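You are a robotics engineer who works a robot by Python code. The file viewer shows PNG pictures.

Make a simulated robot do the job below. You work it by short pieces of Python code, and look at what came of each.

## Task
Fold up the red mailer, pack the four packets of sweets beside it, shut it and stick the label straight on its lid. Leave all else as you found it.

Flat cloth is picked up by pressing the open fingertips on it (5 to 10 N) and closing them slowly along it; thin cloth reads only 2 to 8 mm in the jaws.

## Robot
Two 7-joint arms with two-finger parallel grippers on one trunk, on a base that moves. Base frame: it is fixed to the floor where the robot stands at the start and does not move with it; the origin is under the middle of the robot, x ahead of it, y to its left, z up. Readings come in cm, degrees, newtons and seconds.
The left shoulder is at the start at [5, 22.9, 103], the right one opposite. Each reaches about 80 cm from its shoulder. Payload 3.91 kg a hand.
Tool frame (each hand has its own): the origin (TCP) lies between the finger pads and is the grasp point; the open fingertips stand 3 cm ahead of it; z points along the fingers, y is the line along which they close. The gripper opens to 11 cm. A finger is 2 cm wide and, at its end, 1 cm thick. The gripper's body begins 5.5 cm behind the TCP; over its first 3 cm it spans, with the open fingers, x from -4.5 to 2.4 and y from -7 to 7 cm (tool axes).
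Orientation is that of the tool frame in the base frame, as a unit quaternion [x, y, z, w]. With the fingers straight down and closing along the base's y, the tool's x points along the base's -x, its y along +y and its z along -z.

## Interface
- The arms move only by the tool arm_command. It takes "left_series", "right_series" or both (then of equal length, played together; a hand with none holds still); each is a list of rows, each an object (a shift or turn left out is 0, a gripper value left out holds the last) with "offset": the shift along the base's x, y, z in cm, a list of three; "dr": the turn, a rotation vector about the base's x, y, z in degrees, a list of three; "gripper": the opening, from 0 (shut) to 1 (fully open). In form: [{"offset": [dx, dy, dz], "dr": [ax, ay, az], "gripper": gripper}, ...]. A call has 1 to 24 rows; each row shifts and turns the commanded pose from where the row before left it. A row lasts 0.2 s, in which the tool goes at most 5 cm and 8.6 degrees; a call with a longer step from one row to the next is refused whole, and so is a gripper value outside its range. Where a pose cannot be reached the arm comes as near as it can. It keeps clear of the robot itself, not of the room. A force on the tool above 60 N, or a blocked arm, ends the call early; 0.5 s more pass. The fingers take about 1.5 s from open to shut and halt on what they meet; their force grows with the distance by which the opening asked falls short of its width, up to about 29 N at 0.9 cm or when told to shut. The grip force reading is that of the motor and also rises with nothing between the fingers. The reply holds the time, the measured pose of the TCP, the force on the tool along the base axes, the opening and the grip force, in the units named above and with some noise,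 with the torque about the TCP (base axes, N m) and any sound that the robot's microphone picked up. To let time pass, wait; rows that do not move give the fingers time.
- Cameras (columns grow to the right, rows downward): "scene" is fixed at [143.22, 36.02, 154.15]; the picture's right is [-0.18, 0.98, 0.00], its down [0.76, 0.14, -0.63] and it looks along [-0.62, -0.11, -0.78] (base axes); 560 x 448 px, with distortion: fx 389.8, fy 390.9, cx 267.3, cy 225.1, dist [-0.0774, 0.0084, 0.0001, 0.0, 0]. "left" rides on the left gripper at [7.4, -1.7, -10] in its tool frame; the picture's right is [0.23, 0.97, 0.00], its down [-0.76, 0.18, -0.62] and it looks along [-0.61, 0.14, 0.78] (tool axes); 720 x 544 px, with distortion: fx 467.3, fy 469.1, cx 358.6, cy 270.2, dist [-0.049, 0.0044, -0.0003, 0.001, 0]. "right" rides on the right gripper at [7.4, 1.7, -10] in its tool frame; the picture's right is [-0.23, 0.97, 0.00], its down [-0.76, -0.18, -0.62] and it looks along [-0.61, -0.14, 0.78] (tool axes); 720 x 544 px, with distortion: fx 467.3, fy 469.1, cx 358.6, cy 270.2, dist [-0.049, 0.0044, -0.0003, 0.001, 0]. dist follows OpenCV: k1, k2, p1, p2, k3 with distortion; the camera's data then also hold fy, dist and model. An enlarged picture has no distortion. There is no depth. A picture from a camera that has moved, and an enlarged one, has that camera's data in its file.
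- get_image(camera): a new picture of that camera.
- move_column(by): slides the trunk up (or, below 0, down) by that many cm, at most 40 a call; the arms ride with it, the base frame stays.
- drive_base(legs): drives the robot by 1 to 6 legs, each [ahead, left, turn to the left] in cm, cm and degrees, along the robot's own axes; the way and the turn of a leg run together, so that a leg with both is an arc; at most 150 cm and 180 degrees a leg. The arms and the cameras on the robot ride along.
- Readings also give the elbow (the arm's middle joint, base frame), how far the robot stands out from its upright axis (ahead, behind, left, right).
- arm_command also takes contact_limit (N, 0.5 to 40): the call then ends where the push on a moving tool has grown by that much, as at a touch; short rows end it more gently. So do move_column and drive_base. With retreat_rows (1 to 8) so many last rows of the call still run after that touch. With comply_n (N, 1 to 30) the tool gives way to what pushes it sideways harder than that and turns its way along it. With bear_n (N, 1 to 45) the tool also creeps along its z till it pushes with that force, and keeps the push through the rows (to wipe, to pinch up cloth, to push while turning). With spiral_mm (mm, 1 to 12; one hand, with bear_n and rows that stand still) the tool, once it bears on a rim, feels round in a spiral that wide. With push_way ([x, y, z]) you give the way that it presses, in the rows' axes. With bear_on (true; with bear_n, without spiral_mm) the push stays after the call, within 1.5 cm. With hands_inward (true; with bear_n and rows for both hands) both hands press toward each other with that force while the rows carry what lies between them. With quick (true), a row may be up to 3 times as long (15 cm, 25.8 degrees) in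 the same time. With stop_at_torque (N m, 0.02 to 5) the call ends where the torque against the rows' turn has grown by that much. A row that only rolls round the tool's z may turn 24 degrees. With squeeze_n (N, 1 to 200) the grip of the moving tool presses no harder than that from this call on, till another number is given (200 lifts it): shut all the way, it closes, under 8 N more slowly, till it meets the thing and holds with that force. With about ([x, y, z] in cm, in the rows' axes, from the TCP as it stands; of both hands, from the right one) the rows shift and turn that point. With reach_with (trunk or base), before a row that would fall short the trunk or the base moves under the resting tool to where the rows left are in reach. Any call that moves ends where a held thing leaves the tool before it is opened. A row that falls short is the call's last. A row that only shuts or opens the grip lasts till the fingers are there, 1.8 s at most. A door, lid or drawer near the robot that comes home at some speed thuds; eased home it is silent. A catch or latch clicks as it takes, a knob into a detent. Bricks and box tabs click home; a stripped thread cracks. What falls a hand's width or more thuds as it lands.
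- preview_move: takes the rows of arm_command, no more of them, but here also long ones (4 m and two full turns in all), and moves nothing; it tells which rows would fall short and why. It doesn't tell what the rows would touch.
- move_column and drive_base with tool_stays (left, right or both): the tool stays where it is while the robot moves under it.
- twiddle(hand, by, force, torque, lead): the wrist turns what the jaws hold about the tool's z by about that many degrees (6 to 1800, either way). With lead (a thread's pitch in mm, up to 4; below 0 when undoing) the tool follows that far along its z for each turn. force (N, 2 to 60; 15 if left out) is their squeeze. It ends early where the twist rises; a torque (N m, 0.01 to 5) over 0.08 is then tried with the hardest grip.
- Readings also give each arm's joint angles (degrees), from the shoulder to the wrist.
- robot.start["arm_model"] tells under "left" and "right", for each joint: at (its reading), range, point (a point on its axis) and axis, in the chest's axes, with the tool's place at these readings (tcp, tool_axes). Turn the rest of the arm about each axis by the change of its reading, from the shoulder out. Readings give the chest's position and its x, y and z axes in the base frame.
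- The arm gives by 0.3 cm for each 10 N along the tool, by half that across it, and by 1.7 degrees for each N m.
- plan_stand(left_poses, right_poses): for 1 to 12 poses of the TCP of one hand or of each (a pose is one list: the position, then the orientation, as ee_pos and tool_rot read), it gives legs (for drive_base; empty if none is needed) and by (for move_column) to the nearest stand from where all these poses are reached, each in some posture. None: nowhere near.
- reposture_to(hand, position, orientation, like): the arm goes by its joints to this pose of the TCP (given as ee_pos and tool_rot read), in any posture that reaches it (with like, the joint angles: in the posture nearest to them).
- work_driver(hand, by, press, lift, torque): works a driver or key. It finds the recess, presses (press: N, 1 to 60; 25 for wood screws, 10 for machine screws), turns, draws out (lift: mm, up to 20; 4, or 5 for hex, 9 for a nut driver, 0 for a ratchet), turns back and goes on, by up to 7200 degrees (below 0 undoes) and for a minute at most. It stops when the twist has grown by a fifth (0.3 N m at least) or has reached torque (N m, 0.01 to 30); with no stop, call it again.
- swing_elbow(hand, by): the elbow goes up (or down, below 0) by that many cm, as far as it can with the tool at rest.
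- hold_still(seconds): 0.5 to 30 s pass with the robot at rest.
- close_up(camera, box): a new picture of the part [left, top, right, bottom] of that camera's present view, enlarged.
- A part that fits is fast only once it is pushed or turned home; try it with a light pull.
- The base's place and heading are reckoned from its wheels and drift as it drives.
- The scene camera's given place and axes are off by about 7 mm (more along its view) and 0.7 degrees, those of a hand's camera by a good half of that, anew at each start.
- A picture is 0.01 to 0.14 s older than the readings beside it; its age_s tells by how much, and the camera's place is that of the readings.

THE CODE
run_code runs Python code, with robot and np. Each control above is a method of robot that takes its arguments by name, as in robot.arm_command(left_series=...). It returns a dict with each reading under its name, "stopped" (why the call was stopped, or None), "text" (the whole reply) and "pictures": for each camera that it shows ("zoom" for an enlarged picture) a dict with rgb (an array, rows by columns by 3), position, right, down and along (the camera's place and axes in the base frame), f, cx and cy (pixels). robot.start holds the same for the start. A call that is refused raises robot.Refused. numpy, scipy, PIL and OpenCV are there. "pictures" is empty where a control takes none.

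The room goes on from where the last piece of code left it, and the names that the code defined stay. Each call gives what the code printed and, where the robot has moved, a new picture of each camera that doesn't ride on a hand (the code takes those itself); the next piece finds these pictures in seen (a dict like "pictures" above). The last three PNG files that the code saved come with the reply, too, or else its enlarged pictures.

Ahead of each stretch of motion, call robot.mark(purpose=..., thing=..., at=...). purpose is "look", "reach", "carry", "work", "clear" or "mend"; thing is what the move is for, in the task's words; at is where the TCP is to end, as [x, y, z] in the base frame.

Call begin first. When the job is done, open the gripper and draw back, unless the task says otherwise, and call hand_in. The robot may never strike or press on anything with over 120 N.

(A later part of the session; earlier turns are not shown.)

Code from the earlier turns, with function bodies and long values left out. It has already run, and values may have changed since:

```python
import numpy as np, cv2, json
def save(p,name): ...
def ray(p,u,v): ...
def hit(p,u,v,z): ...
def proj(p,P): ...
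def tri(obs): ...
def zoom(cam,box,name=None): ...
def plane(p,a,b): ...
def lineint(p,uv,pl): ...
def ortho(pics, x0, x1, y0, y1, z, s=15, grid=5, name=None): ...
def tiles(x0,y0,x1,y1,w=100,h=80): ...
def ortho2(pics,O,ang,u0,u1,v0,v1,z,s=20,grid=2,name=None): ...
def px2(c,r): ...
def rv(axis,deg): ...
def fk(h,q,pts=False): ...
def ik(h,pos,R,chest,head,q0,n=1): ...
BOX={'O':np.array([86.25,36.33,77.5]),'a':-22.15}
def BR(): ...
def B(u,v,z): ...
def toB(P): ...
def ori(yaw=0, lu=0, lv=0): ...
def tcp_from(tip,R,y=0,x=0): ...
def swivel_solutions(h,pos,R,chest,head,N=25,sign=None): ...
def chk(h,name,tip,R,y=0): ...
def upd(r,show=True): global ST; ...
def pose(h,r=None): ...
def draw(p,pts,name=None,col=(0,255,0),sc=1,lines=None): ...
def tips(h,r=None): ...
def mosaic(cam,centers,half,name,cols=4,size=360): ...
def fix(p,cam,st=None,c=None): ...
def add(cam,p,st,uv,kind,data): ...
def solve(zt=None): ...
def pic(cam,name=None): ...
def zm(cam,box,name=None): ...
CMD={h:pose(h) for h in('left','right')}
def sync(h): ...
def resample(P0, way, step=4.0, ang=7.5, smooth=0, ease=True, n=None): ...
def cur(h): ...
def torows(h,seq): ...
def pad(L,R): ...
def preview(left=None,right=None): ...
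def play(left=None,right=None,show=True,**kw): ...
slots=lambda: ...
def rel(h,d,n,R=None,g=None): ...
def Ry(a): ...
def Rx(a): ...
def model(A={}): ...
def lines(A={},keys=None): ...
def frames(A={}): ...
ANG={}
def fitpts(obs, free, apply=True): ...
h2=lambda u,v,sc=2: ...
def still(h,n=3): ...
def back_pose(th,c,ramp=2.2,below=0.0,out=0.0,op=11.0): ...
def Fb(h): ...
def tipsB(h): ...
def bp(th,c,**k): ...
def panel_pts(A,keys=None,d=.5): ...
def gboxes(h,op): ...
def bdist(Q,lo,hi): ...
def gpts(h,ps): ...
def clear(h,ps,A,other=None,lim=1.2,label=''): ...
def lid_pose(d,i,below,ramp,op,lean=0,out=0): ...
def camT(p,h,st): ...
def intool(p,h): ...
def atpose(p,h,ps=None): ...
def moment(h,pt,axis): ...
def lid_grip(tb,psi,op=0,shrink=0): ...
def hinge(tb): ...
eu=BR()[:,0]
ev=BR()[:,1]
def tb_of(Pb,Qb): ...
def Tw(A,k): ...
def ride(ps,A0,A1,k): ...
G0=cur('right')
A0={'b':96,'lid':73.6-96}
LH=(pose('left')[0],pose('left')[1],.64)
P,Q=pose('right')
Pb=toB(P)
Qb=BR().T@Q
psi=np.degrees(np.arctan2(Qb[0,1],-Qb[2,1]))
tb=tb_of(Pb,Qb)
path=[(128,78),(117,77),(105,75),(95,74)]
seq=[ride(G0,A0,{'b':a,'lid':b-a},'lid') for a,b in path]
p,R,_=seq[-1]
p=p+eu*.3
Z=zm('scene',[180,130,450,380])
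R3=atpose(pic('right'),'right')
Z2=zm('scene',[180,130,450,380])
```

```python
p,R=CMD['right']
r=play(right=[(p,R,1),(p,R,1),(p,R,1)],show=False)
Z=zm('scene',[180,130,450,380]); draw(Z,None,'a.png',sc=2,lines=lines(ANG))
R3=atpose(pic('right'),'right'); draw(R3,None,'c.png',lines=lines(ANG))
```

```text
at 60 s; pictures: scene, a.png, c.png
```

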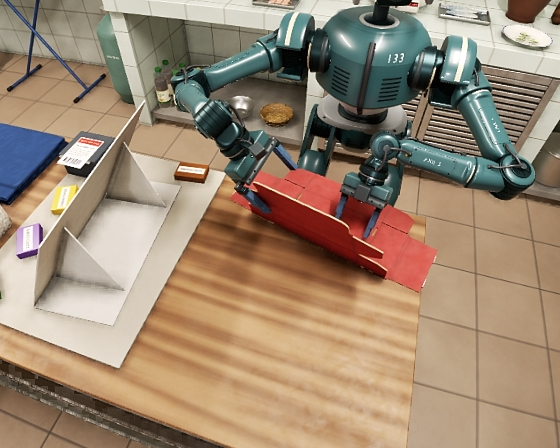

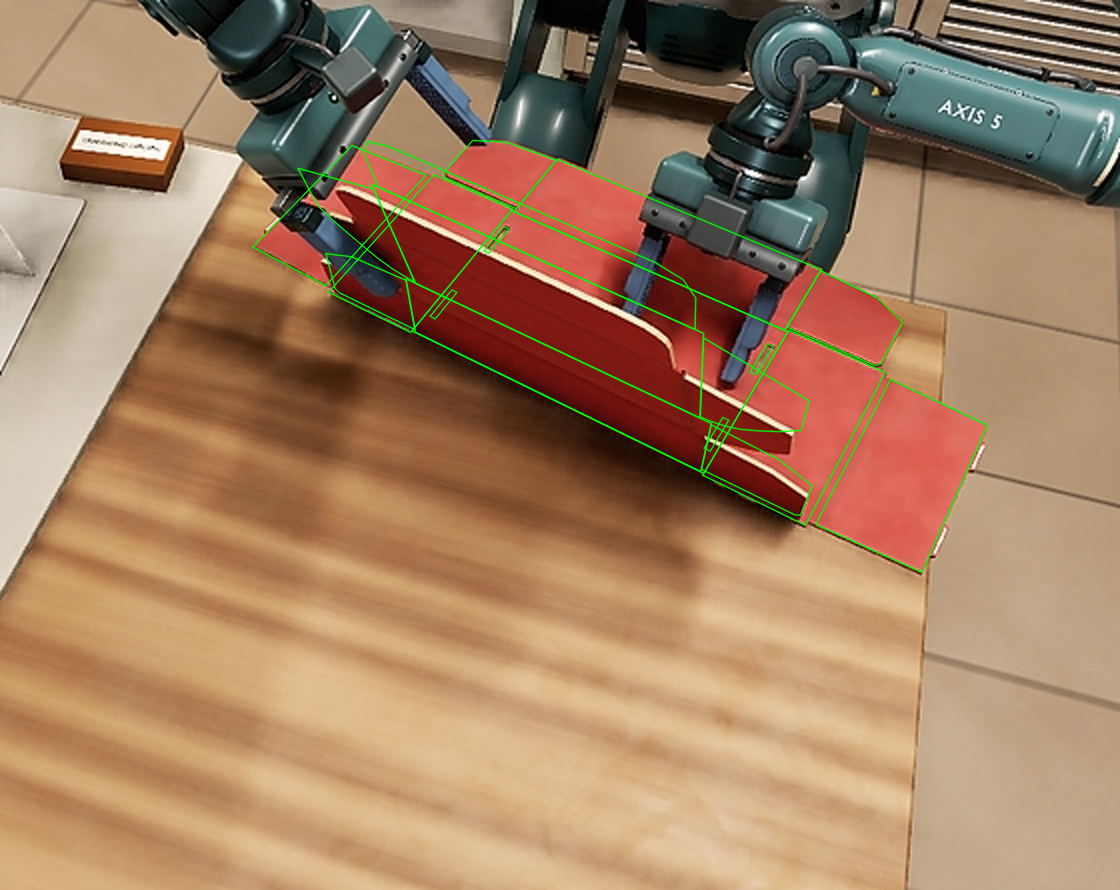

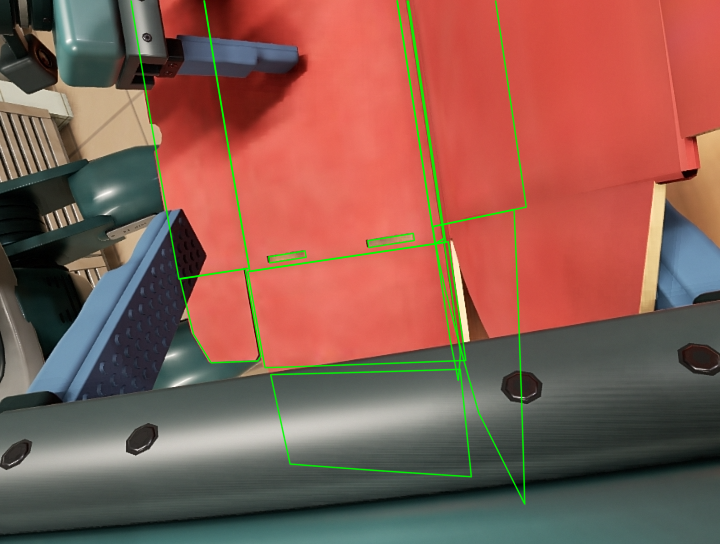

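```python
fitpts([(Z,h2(807,497),'beL',(12.72,18.2,-.12)),(Z,h2(706,439),'beL',(14.36,11.27,-.12)),(Z,h2(791,435),'dL',(26.1,16.64,-.12)),(Z,h2(686,376),'dL',(28.3,10.5,-.12)),(Z,h2(323,261),'beR',(12.72,-18.2,-.12)),
 (R3,(450,242),'beR',(14.36,-11.3)),(R3,(654,181),'lid',(28.3,-10.5))],['b','lid'])
p,R,_=G0
robot.mark(purpose='mend',thing='red mailer: crease the back wall fully',at=ride(G0,A0,{'b':164,'lid':-72},'lid')[0].tolist())
r=play(right=[(p,R,.7),(p,R,.4),(p,R,.1),(p,R,0),(p,R,0),(p,R,0)]); print(Fb('right'))
path=[(104,75),(113,77),(122,79),(131,82),(140,85),(148,88),(155,90),(160,91),(164,92)]
seq=[ride(G0,A0,{'b':a,'lid':b-a},'lid') for a,b in path]
clear('left',LH,{'b':164,'lid':-72},lim=2); clear('right',seq[-1],{'b':164,'lid':-72},LH,lim=-1)
preview(right=seq)
def state():
    P,Q=pose('right'); Pb=toB(P); Qb=BR().T@Q; psi=np.degrees(np.arctan2(Qb[0,1],-Qb[2,1])); tb=tb_of(Pb,Qb); F=Fb('right'); t=np.radians(tb)
    print('tb %.1f psi %.1f'%(tb,psi),F,'sumM %.3f'%((F[0]*np.sin(t)-F[2]*np.cos(t))*.0719),'M lid %.2f M back %.2f'%(moment('right',hinge(tb),[0,1,0]),moment('right',[7.36,0,-.1],[0,1,0])),Fb('left'))
    return tb,psi
r=play(right=seq[:6]+[seq[5]]*2); tb,psi=state()
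```

```text
{'b': np.float64(72.39), 'lid': np.float64(-9.45)} res [0.13 0.22 0.06 0.19 0.22 0.1  0.1 ]
t 66.7 stopped None
left pos [78.3, 46.19, 81.27] box [-2.02  5.65  2.97] F [-5.6, 4.1, 37.8] T [0.14, -0.13, -0.49] open 7.04 0.1 q [69.2, 31.6, -79.5, 122.2, 45.6, -89.0, 71.1]
right pos [82.1, 26.67, 94.34] box [  8.98 -10.92  16.04] F [3.2, -0.3, -1.0] T [-0.18, -0.36, -0.14] open 0.4 9.8 q [80.4, 43.2, -64.6, 87.5, -66.4, 85.9, -25.3]
["right joints allow a turn about the tool's z of: [230.0, -150.0]"]
  err right [-0.02  0.23 -0.06] [ 0.2 -1.  -0. ]
[ 3.07  0.95 -1.  ]
 zmin -0.1 f+/base -0.06; f+/b 0.53; f+/lid 0.52; f+/beL 1.27; f+/dL 0.72; f+/sL 1.32; f-/base 0.33; f-/b 0.50; f-/lid 0.48; F+/lid 1.37; F+/dL 1.36; F-/lid 1.33; bump/lid 1.01
 zmin 8.2 
preview: every row is in reach
t 68.6 stopped None
left pos [78.29, 46.19, 81.27] box [-2.02  5.65  2.97] F [-5.2, 2.2, 38.0] T [0.17, -0.17, -0.5] open 7.04 0.2 q [69.2, 31.6, -79.6, 122.2, 45.6, -88.9, 71.1]
right pos [75.52, 29.29, 91.95] box [  1.9  -11.02  13.65] F [10.0, -0.3, 6.7] T [-0.47, -0.95, -0.33] open 0.27 29.5 q [76.7, 53.4, -65.3, 116.4, -81.3, 72.4, -14.5]
["right joints allow a turn about the tool's z of: [190.0, -150.0]"]
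  err right [0.57 0.13 0.58] [ 0.2 -2.6 -0.3]
tb 141.4 psi 89.0 [9.35 3.56 6.7 ] sumM 0.796 M lid -0.20 M back 0.59 [-5.65  0.04 38.  ]
at 69 s; pictures: scene
```

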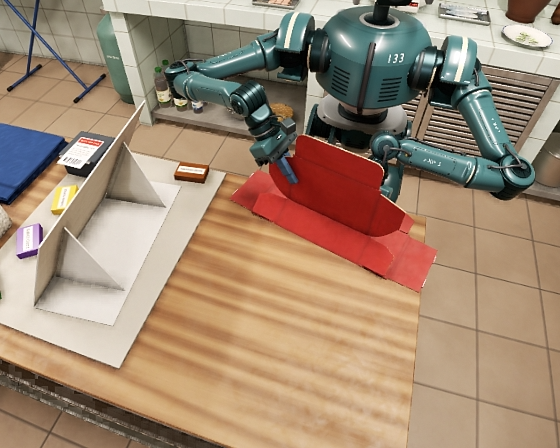

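```python
ps=ride(G0,A0,{'b':136,'lid':86-136},'lid')
r=play(right=[ps]*4,show=False); state()
for i in range(4):
    r=upd(robot.hold_still(seconds=1.5),False); state()
Z=zm('scene',[180,130,450,380]); tb,psi=state(); draw(Z,None,'a.png',sc=2,lines=lines({'b':tb,'lid':psi-tb}))
```

```text
tb 134.2 psi 86.5 [ 8.62  2.71 -0.3 ] sumM 0.429 M lid -0.05 M back 0.38 [-6.5   1.31 37.3 ]
tb 134.2 psi 86.5 [7.49 2.57 0.  ] sumM 0.386 M lid -0.16 M back 0.23 [-7.22  1.22 38.8 ]
tb 134.3 psi 86.5 [ 6.83  2.84 -0.5 ] sumM 0.327 M lid -0.22 M back 0.11 [-6.08  0.29 37.6 ]
tb 134.4 psi 86.5 [7.15 2.86 0.2 ] sumM 0.377 M lid -0.17 M back 0.21 [-6.99  0.67 38.2 ]
tb 134.4 psi 86.5 [7.24 2.9  0.1 ] sumM 0.377 M lid -0.21 M back 0.17 [-5.89  1.67 37.4 ]
tb 134.4 psi 86.5 [7.24 2.9  0.1 ] sumM 0.377 M lid -0.21 M back 0.17 [-5.89  1.67 37.4 ]
at 76 s; pictures: scene, a.png
```

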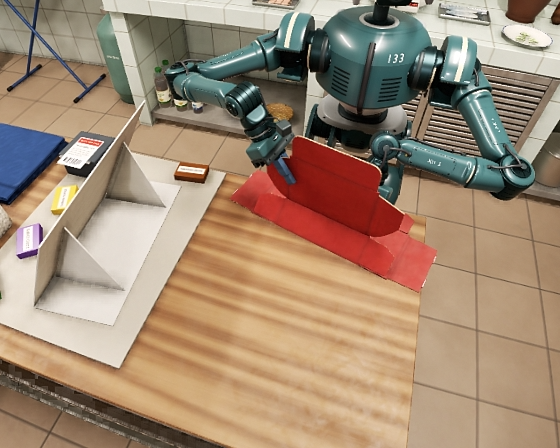

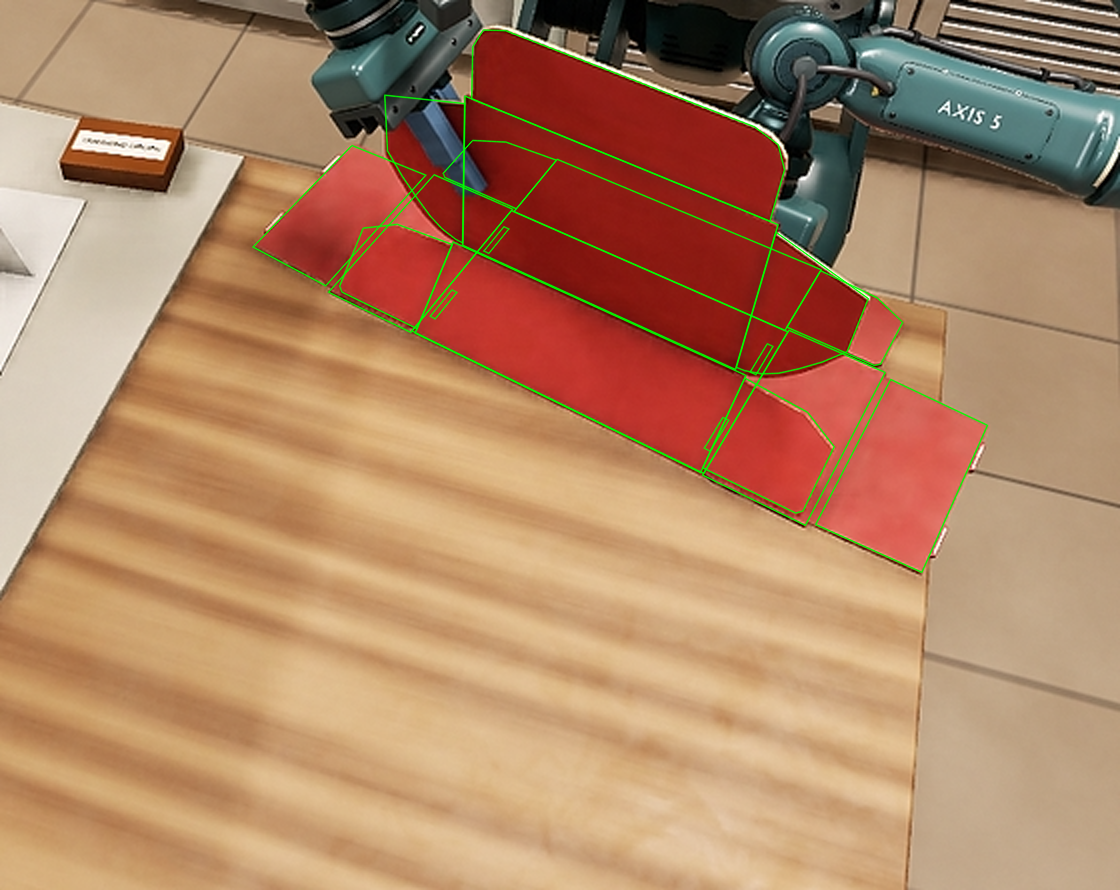

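```python
path=[(126,83),(115,79),(104,76),(95,74)]
seq=[ride(G0,A0,{'b':a,'lid':b-a},'lid') for a,b in path]
p,R,_=seq[-1]; p=p+eu*.3
RE=ori(-90,5,-35)
pE=tcp_from(B(13.0,-21.5,8.5),RE,5.5)
way=resample((p,R,.5),[(p+BR()@[.6,-3.5,0],R,1),(p+BR()@[.6,-8,-1.5],R,1),(pE,RE,1)],step=2.8,smooth=1)
for ps in way: clear('right',ps,{'b':70,'lid':-10},LH,lim=.6)
robot.mark(purpose='reach',thing='red mailer: right back ear',at=pE.tolist())
preview(right=seq+way)
r=play(right=seq+[(p,R,.25),(p,R,.5)]+way)
Z=zm('scene',[180,130,450,380]); draw(Z,None,'a.png',sc=2,lines=lines(ANG))
R3=atpose(pic('right'),'right'); draw(R3,None,'c.png',lines=lines(ANG))
```

```text
zmin 11.8 f+/lid -0.08; f+/dR -0.24; F+/dR -0.31
 zmin 11.1 F+/dR 0.28
 zmin 10.5 
 zmin 9.6 
 zmin 9.0 
 zmin 8.4 
 zmin 7.9 
preview: every row is in reach
t 79.1 stopped None
left pos [78.29, 46.18, 81.27] box [-2.02  5.64  2.97] F [-5.0, 2.5, 38.0] T [0.19, -0.22, -0.44] open 7.04 0.4 q [69.7, 31.6, -79.1, 122.3, 46.2, -89.4, 71.1]
right pos [76.17, 15.72, 89.95] box [  7.7  -23.31  11.65] F [-0.5, 0.2, -0.5] T [-0.02, 0.0, -0.01] open 10.95 0.0 q [72.0, 67.2, -62.7, 103.1, -67.7, 78.6, -42.6]
["right joints allow a turn about the tool's z of: [220.0, -130.0]"]
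  err right [-0.08  0.18  0.31] [ 0.1 -0.1 -0. ]
at 79 s; pictures: scene, a.png, c.png
```

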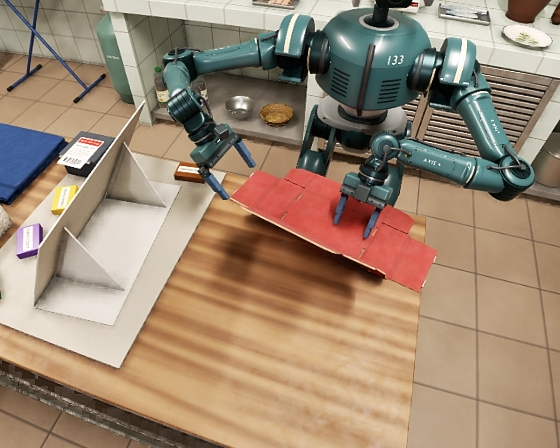

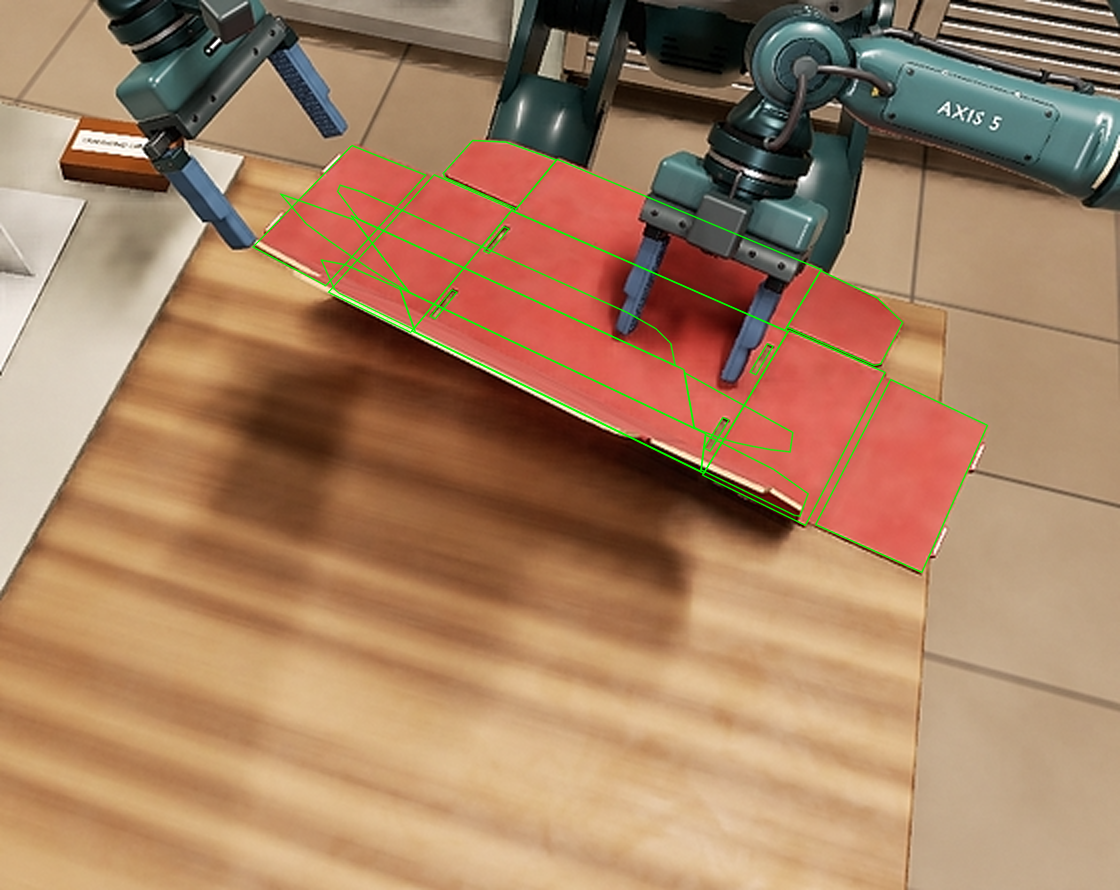

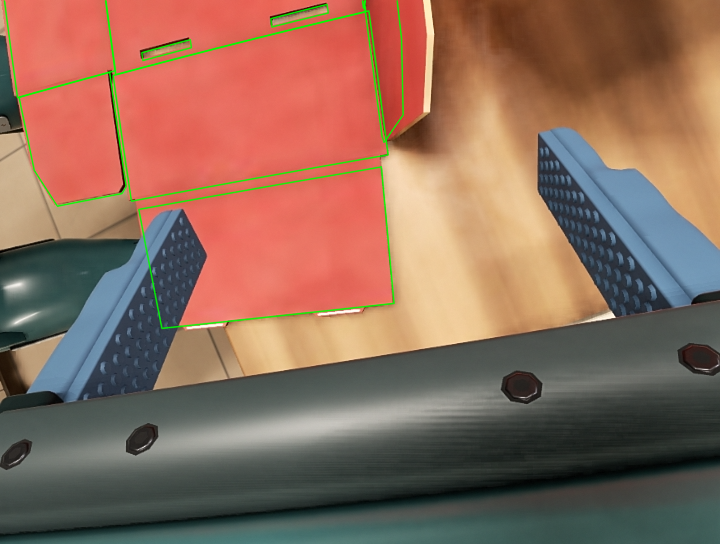

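```python
ANG.update({'b':62,'lid':-10})
fitpts([(Z,h2(802,507),'beL',(12.72,18.2,-.12)),(Z,h2(772,490),'beL',(14.03,15.8,-.12)),(Z,h2(766,491),'dL',(26.1,16.64,-.12)),(Z,h2(650,441),'dL',(28.3,10.5,-.12)),(Z,h2(256,244),'dR',(26.1,-16.64,-.12)),
 (R3,(424,113),'beR',(12.72,-18.2)),(R3,(427,40),'beR',(14.03,-15.8))],['b','lid'])
draw(Z,None,'a.png',sc=2,lines=lines(ANG))
L3=atpose(pic('left'),'left'); draw(L3,None,'b.png',lines=lines(ANG))
```

```text
{'b': np.float64(63.47), 'lid': np.float64(-11.94)} res [0.07 0.55 0.18 0.14 0.21 0.05 0.13]
at 79 s; pictures: a.png, b.png
```

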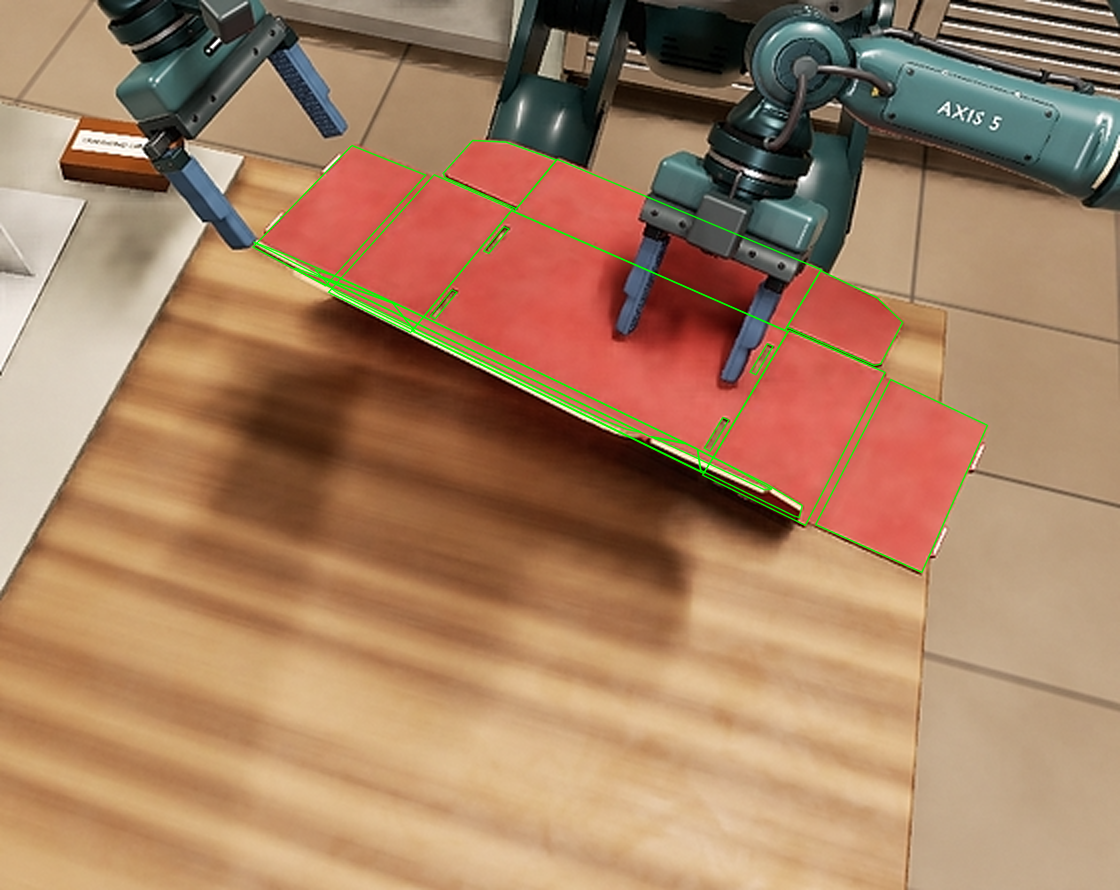

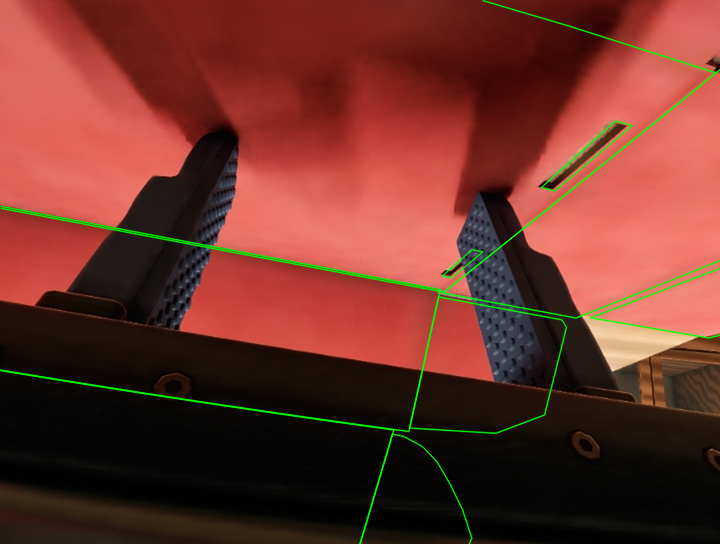

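```python
def touch(A,k,loc,R,op,fing,gap=0.,soft=.12):
    # put finger(s) 'fing' (+1,-1, or 0 for shut jaws) against the outer face of panel k at local point loc
    Rw,t=Tw(A,k); n=-Rw[:,2]; C=Rw@np.array([loc[0],loc[1],-.27-gap])+t
    ys=[-1-op/2,1+op/2] if fing==0 else [fing*op/2,fing*(op/2+.9)]
    K=np.array([[x,y,3.] for x in(-1,1) for y in ys]); d=(K@R.T)@n
    w=np.exp(-(d-d.min())/soft); w/=w.sum(); c=R@(w@K); c=c+n*(d.min()-c@n)
    return (C-c,R,op/11)
RE=ori(-90,0,-28)
phis=[-22,-8,10,28,46,64,82,98,112,124,134,140]; tbs=[63,63,66,69,70,68,65,62,60,58,57,56]
ops=[11,11,11,11,10,9,8,7,6,5,4,4]
EA=[dict(ANG,b=t,beR=f) for f,t in zip(phis,tbs)]
seqE=[touch(A,'beR',(7.36+2.4,-11.27-4.5),RE,o,1) for A,o in zip(EA,ops)]
pre=resample(cur('right'),[(seqE[0][0]+BR()@[.5,-3,1.5],RE,1),seqE[0]],step=2.5,ang=6)
for ps in pre: clear('right',ps,ANG,LH,lim=.7,label='pre')
for ps,A in zip(seqE,EA): clear('right',ps,dict(A,beR=max(0,A['beR'])),LH,lim=.7,label=str(A['beR'])+str(toB(ps[0]+ps[1]@[0,ps[2]*5.5,3])))
preview(right=pre+seqE[1:])
```

```text
pre zmin 7.1 
pre zmin 5.6 
pre zmin 4.0 
pre zmin 2.6 
pre zmin 1.6 f+/beR 0.54; F+/beR 0.17
pre zmin 1.1 f+/beR 0.58; F+/beR 0.01
-22[ 10.11 -14.66   1.57] zmin 1.1 f+/beR 0.54; F+/beR -0.04
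-8[  9.19 -16.25   1.37] zmin 0.9 f+/beR -0.07; F+/beR -0.52
10[  7.78 -16.61   1.87] zmin 1.4 f+/beR -0.20; F+/beR -0.57
28[  6.39 -16.21   2.37] zmin 1.9 f+/beR 0.18; F+/beR 0.10
46[  5.25 -15.4    2.75] zmin 2.3 f+/beR 0.30; F+/beR 0.63
64[  4.54 -14.29   3.14] zmin 2.7 f+/beR 0.34
82[  4.11 -12.98   3.48] zmin 3.0 f+/beR 0.36
98[  3.88 -11.73   3.65] zmin 3.2 f+/beR 0.27
112[  4.06 -10.65   3.63] zmin 3.2 f+/beR 0.29
124[ 4.51 -9.79  3.5 ] zmin 3.0 f+/beR 0.29
134[ 4.96 -9.15  3.27] zmin 2.8 f+/beR 0.29
140[ 5.3  -8.82  3.12] zmin 2.6 f+/beR 0.28
preview: every row is in reach
at 79 s; pictures: scene
```

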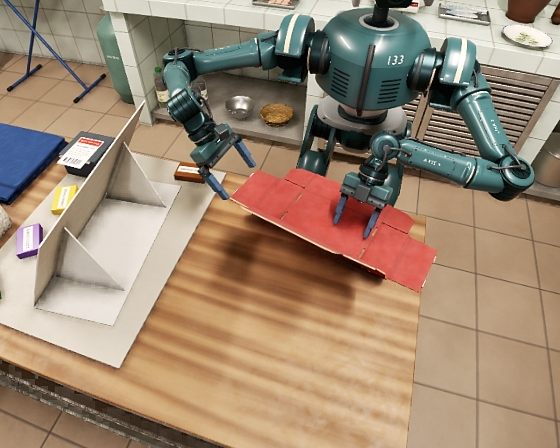

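```python
def fp(tipB,R,op,fing): return (tcp_from(B(*tipB),R,fing*op/2),R,op/11)
s0=fp((11.0,-16.6,2.3),RE,11,1); s1=fp((9.4,-16.7,2.1),RE,11,1)
pre=resample(cur('right'),[(s0[0]+BR()@[.5,-2.5,1.5],RE,1),s0],step=2.5,ang=6)
robot.mark(purpose='reach',thing='red mailer: right back ear',at=s0[0].tolist())
play(right=pre,show=False)
robot.mark(purpose='work',thing='red mailer: fold the right back ear in',at=seqE[-1][0].tolist())
r=play(right=[s1]+seqE[2:]); print(Fb('right'))
Z=zm('scene',[200,150,340,262]); draw(Z,None,'a.png',sc=2,lines=lines(EA[-1]))
R3=atpose(pic('right'),'right'); draw(R3,None,'b.png',sc=1.5,lines=lines(EA[-1]))
```

```text
t 82.9 stopped None
left pos [78.29, 46.18, 81.27] box [-2.02  5.64  2.97] F [-4.5, 2.7, 36.1] T [0.12, -0.16, -0.5] open 7.04 0.1 q [69.3, 31.6, -79.5, 122.2, 45.7, -89.0, 71.1]
right pos [77.16, 29.66, 84.34] box [  3.27 -10.05   6.04] F [0.5, 1.0, 1.2] T [0.01, -0.02, 0.01] open 4.03 0.0 q [71.1, 48.9, -70.7, 112.9, -92.7, 72.1, -14.3]
["right joints allow a turn about the tool's z of: [180.0, -150.0]"]
  err right [-0.03  0.17  0.28] [-0.1  0.  -0.1]
[0.08 1.12 1.2 ]
at 83 s; pictures: scene, a.png, b.png
```

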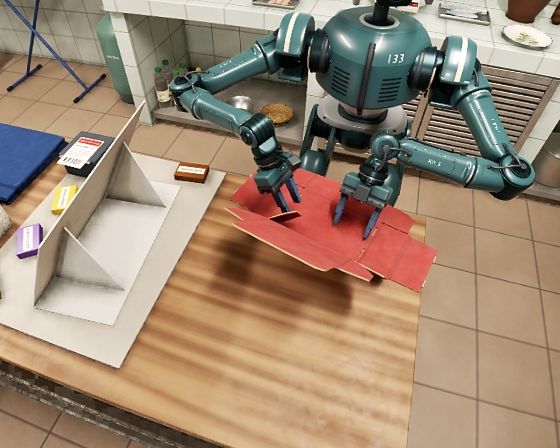

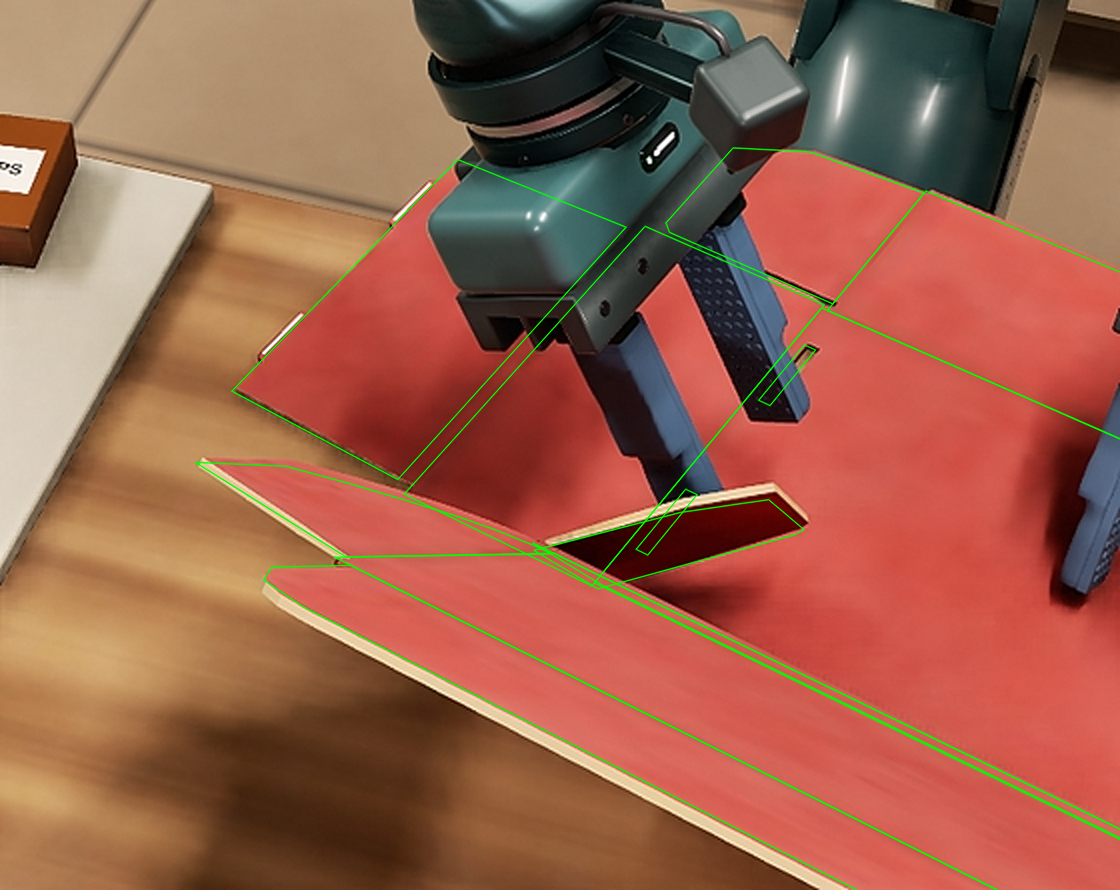

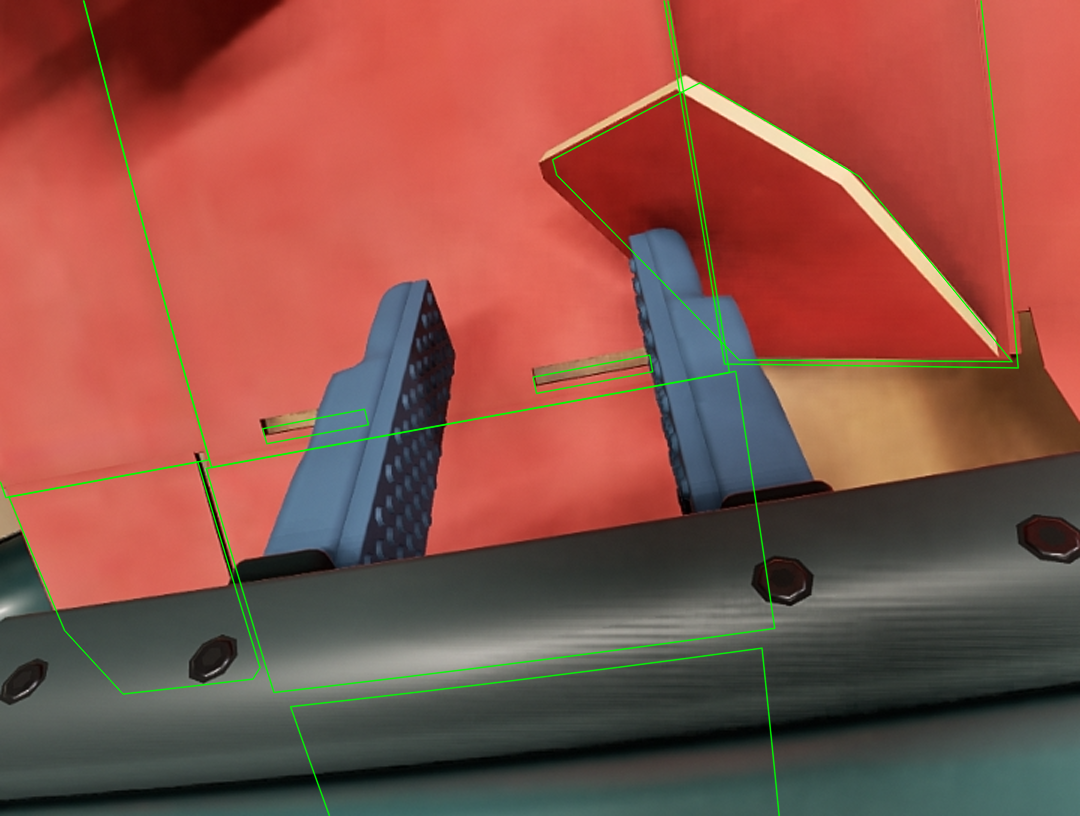

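```python
EA2=[dict(ANG,b=56,beR=f) for f in(148,155,160)]
seq=[touch(A,'beR',(7.36+2.4,-11.27-4.5),RE,4,1) for A in EA2]
robot.mark(purpose='work',thing='red mailer: crease the right back ear',at=seq[-1][0].tolist())
r=play(right=seq+[seq[-1]]*2); print(Fb('right'))
Z=zm('scene',[200,150,340,262]); draw(Z,None,'a.png',sc=2,lines=lines(EA2[-1]))
R3=atpose(pic('right'),'right'); draw(R3,None,'b.png',sc=1.5,lines=lines(EA2[-1]))
```

```text
t 84.0 stopped None
left pos [78.29, 46.18, 81.27] box [-2.02  5.64  2.97] F [-5.1, 2.9, 38.1] T [0.13, -0.14, -0.46] open 7.04 0.1 q [69.3, 31.6, -79.5, 122.2, 45.7, -89.0, 71.1]
right pos [78.68, 30.27, 83.77] box [ 4.44 -8.91  5.47] F [-0.7, -0.6, -1.1] T [-0.04, 0.03, 0.01] open 4.03 0.0 q [71.3, 45.8, -71.2, 109.1, -93.5, 72.1, -15.0]
["right joints allow a turn about the tool's z of: [190.0, -150.0]"]
  err right [ 0.07 -0.01  0.17] [-0.   0.  -0.2]
[-0.42 -0.82 -1.1 ]
at 84 s; pictures: scene, a.png, b.png
```

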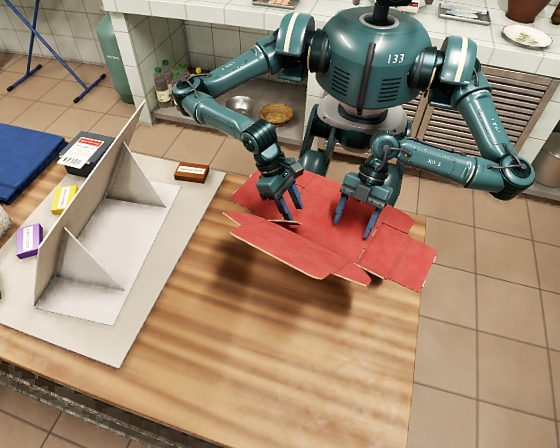

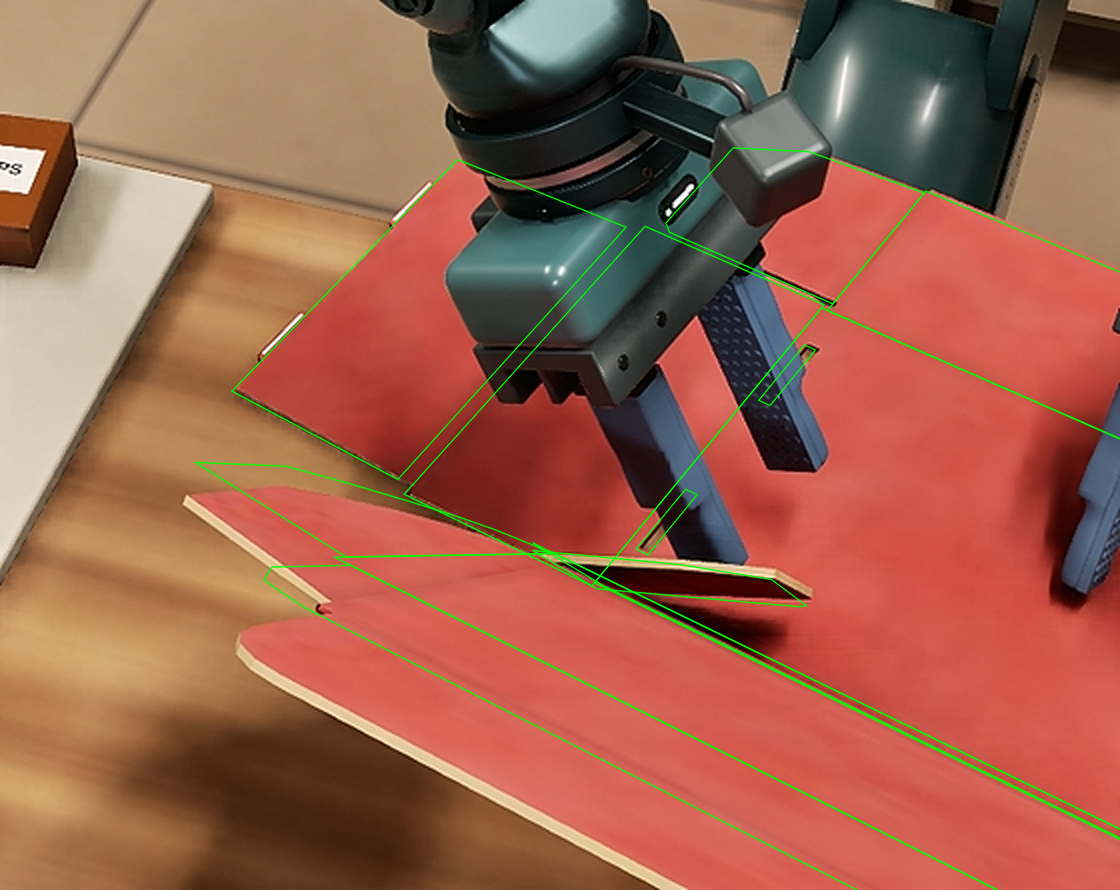

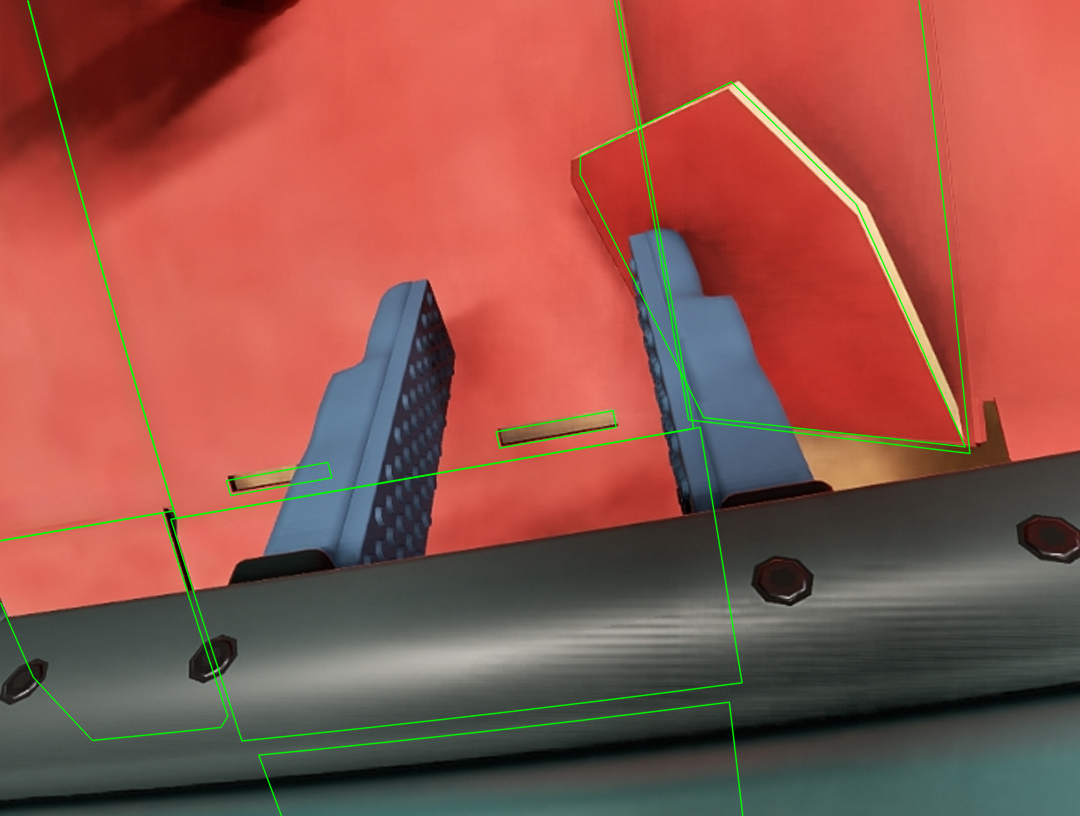

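```python
def front_pose(th,i,below,ramp,op,v=-8.0,lv=-20):
    t=np.radians(th); r=7.13-i
    R=ori(-90,-ramp,lv); E=B(-7.32-r*np.cos(t),v,-.1+r*np.sin(t))
    return (E+R@np.array([0,op/2,below-3]),R,op/11)
FW=[(0,-.6,1.5,15,11),(0,0,1.5,15,11),(3,.2,1.5,15,11),(10,.28,1.5,15,11),(20,.28,1.5,15,11),(32,.2,1.6,14,10),(45,.1,1.9,11,9),(58,0,2.2,7,8),(72,0,2.3,3,7)]
seqF=[front_pose(*a) for a in FW]
RF=ori(-90,0,-20); FA=[86,99,111,122,131,137]
seqF+=[touch({'f':t},'f',(-7.32-5.0,-7.4),RF,o,-1) for t,o in zip(FA,(6,5,4.5,4,4,4))]
# left: roll about the contact edge
Pl,Rl=pose('left'); piv=Pl+Rl@np.array([1,0,3.]); CMD['left']=(Pl,Rl)
tilt=np.degrees(np.arcsin((BR().T@Rl)[0,2])); print('tilt',tilt)
sL=[]
for k in np.linspace(0,tilt-1,6)[1:]:
    D=rv(ev,k); sL.append((piv+D@(Pl-piv),D@Rl,None))
LH=(sL[-1][0],sL[-1][1],.64); print(toB(LH[0]))
ANG.update(b=63,beR=85)
for ps,t in zip(seqF,[a[0] for a in FW]+FA): clear('right',ps,dict(ANG,f=t),LH,lim=.8,label=str(t)); 
clear('left',LH,dict(ANG,f=138),lim=1)
p,R=CMD['right']
way=resample(cur('right'),[(p+BR()@[-2.5,-1.2,1],R,.36),(p+BR()@[-6.5,-1,2.5],R,.5),(seqF[0][0]+BR()@[-1,0,4.5],seqF[0][1],1),seqF[0]],step=2.5,smooth=1)
LH0=(Pl,Rl,.64)
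for ps in way: clear('right',ps,ANG,LH0,lim=.8,label='way')
preview(right=way+seqF[1:])
```

```text
tilt 30.732504305554386
[-0.4   5.65  2.9 ]
0 zmin -2.0 f-/f 0.53
0 zmin -2.0 f-/f -0.05; F-/f 0.73
3 zmin -1.7 f-/f -0.19; F-/f 0.66
10 zmin -0.9 f-/f -0.24; F-/f 0.60
20 zmin 0.3 f-/f -0.20; F-/f 0.57
32 zmin 1.5 f-/f -0.14; F-/f 0.50
45 zmin 2.6 f-/f -0.03; F-/f 0.30
58 zmin 3.4 f-/f 0.06; F-/f 0.20
72 zmin 4.1 f-/f 0.08; F-/f 0.17; cam/hand 3.42
86 zmin 4.5 f-/f 0.14; F-/f 0.15
99 zmin 4.7 f-/f 0.28; F-/f 0.71; cam/hand 3.13
111 zmin 4.6 f-/f 0.38; cam/hand 2.80
122 zmin 4.2 f-/f 0.49; cam/hand 2.71
131 zmin 3.8 f-/f 0.53; cam/hand 2.70
137 zmin 3.4 f-/f 0.54; cam/hand 2.63
 zmin -0.1 f+/base -0.11; f-/base 0.48; F+/f 0.50; F+/feL 0.78; F-/f 0.54
way zmin 2.7 F+/beR -0.10
way zmin 3.4 F+/beR -0.01
way zmin 4.1 F+/beR 0.48
way zmin 4.4 
way zmin 4.0 
way zmin 3.5 
way zmin 2.6 
way zmin 1.1 
way zmin -0.6 f-/f 0.53
way zmin -2.0 f-/f 0.53; cam/hand 3.04
preview: every row is in reach
at 84 s; pictures: scene
```

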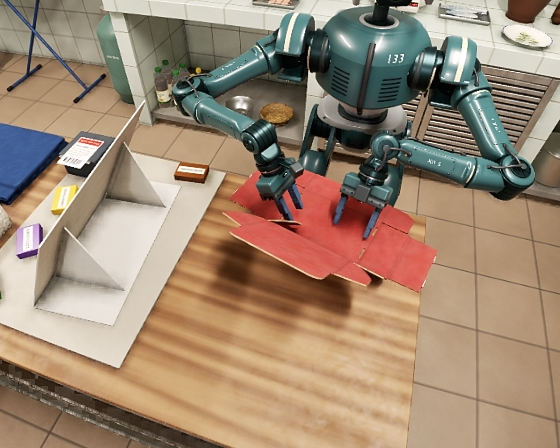

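```python
robot.mark(purpose='work',thing='red mailer: hold the base, hand upright',at=LH[0].tolist())
r=play(left=sL,bear_n=32,push_way=[0,0,-1],bear_on=True,show=False)
robot.mark(purpose='reach',thing='red mailer: front wall',at=seqF[0][0].tolist())
r=play(right=way); print(tipsB('left')[[0,1,4,5]]); print(tipsB('right')[:2])
Z=zm('scene',[200,130,450,330]); draw(Z,None,'a.png',sc=2,lines=lines(ANG))
R3=atpose(pic('right'),'right'); draw(R3,None,'b.png',sc=1.5,lines=lines(ANG))
```

```text
t 88.6 stopped None
left pos [79.8, 45.54, 81.21] box [-0.38  5.63  2.91] F [-6.3, 1.1, 33.3] T [-0.08, 0.2, -0.43] open 7.04 0.4 q [73.4, 21.0, -74.0, 95.9, 75.6, -101.2, 56.6]
right pos [65.23, 35.85, 81.12] box [-10.12  -8.91   2.82] F [-0.7, 0.6, -0.1] T [0.0, -0.01, -0.01] open 10.99 0.1 q [71.3, 39.8, -84.4, 142.2, -126.2, 85.8, 27.7]
["right joints allow a turn about the tool's z of: [170.0, -260.0]"]
  err right [0.   0.07 0.22] [ 0.2 -0.2  0.3]
[[-1.37  2.1  -0.08]
 [ 0.63  2.11 -0.09]
 [-1.42  9.14 -0.09]
 [ 0.58  9.15 -0.1 ]]
[[-14.65  -6.5   -0.9 ]
 [-14.64  -8.38  -1.59]]
at 89 s; pictures: scene, a.png, b.png
```

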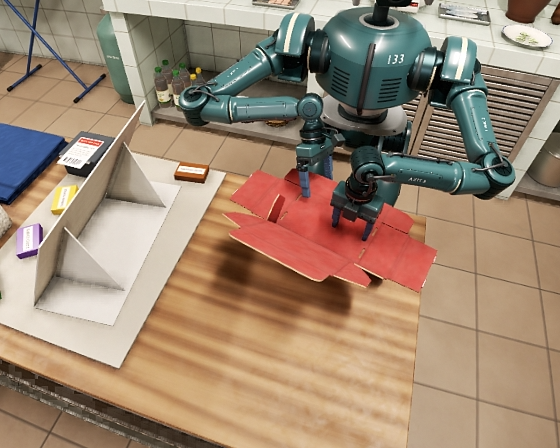

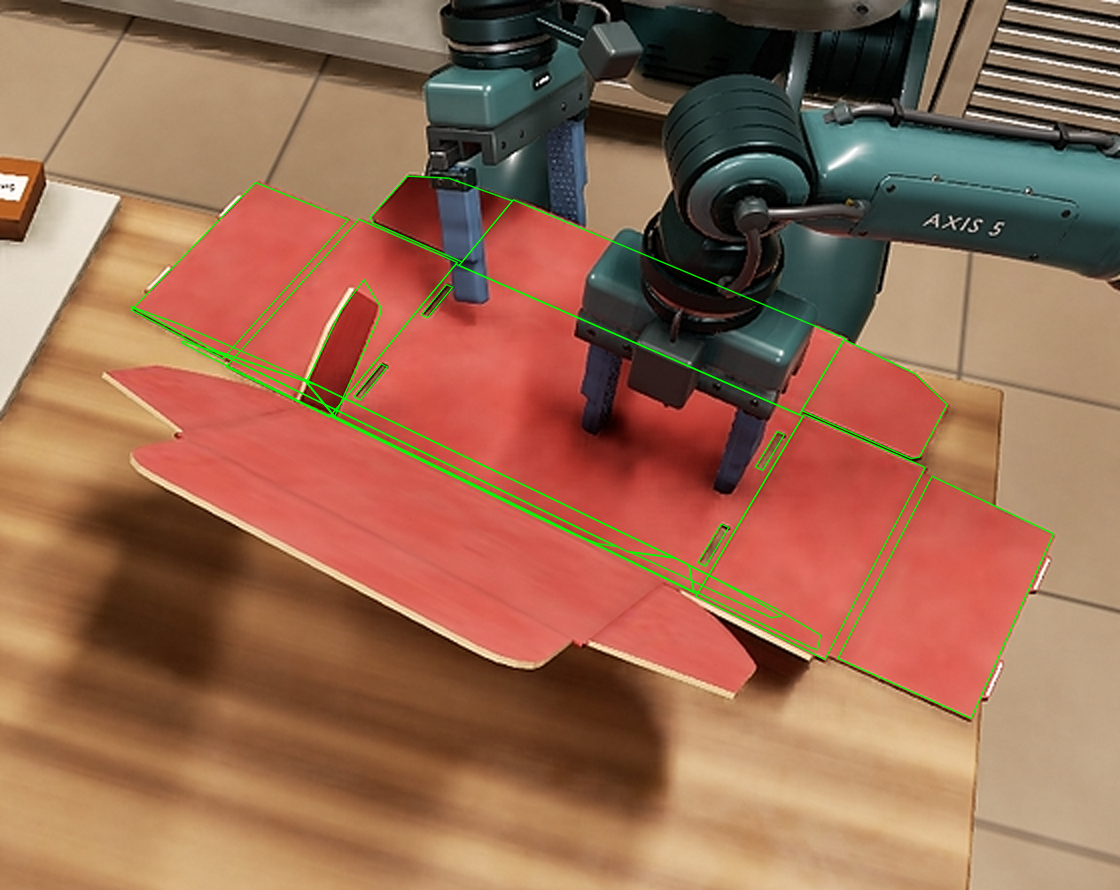

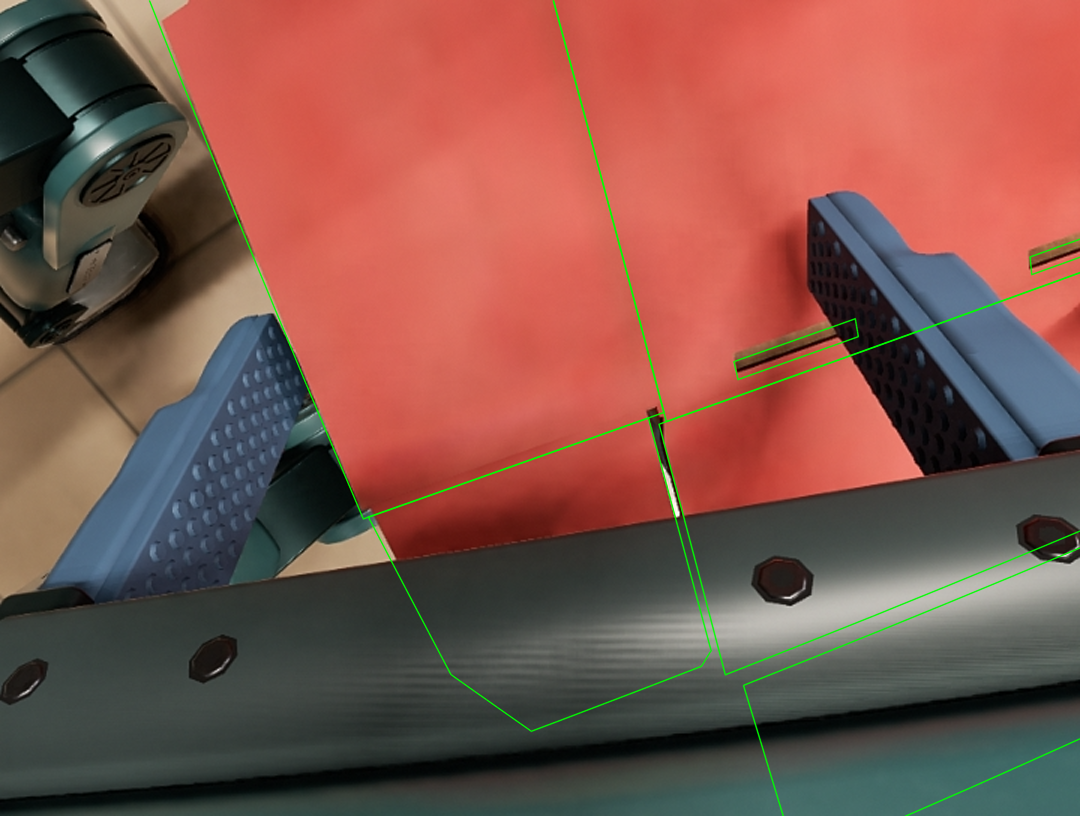

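```python
robot.mark(purpose='work',thing='red mailer: fold up and crease the front wall',at=seqF[-1][0].tolist())
r=play(right=seqF[1:7]); print(Fb('right'),moment('right',[-7.32,0,-.1],[0,-1,0]))
R3=atpose(pic('right'),'right'); draw(R3,None,'b.png',lines=lines(dict(ANG,f=45)))
```

```text
t 90.2 stopped None
left pos [79.94, 45.57, 81.35] box [-0.26  5.71  3.05] F [-1.1, 0.1, 31.8] T [-0.11, 0.1, -0.01] open 7.0 0.0 q [73.4, 21.1, -73.9, 95.7, 75.3, -101.1, 57.3]
right pos [67.13, 35.45, 85.14] box [-8.21 -8.55  6.84] F [-6.7, 0.4, -0.2] T [-0.02, 0.16, 0.23] open 9.1 2.9 q [77.1, 41.0, -77.7, 137.4, -110.2, 84.4, 20.7]
["right joints allow a turn about the tool's z of: [160.0, -200.0]"]
  err right [-0.13  0.11  0.15] [-0.3  0.5  0.9]
[-6.34 -2.2  -0.2 ] 0.3017754461704218
at 90 s; pictures: scene, b.png
```

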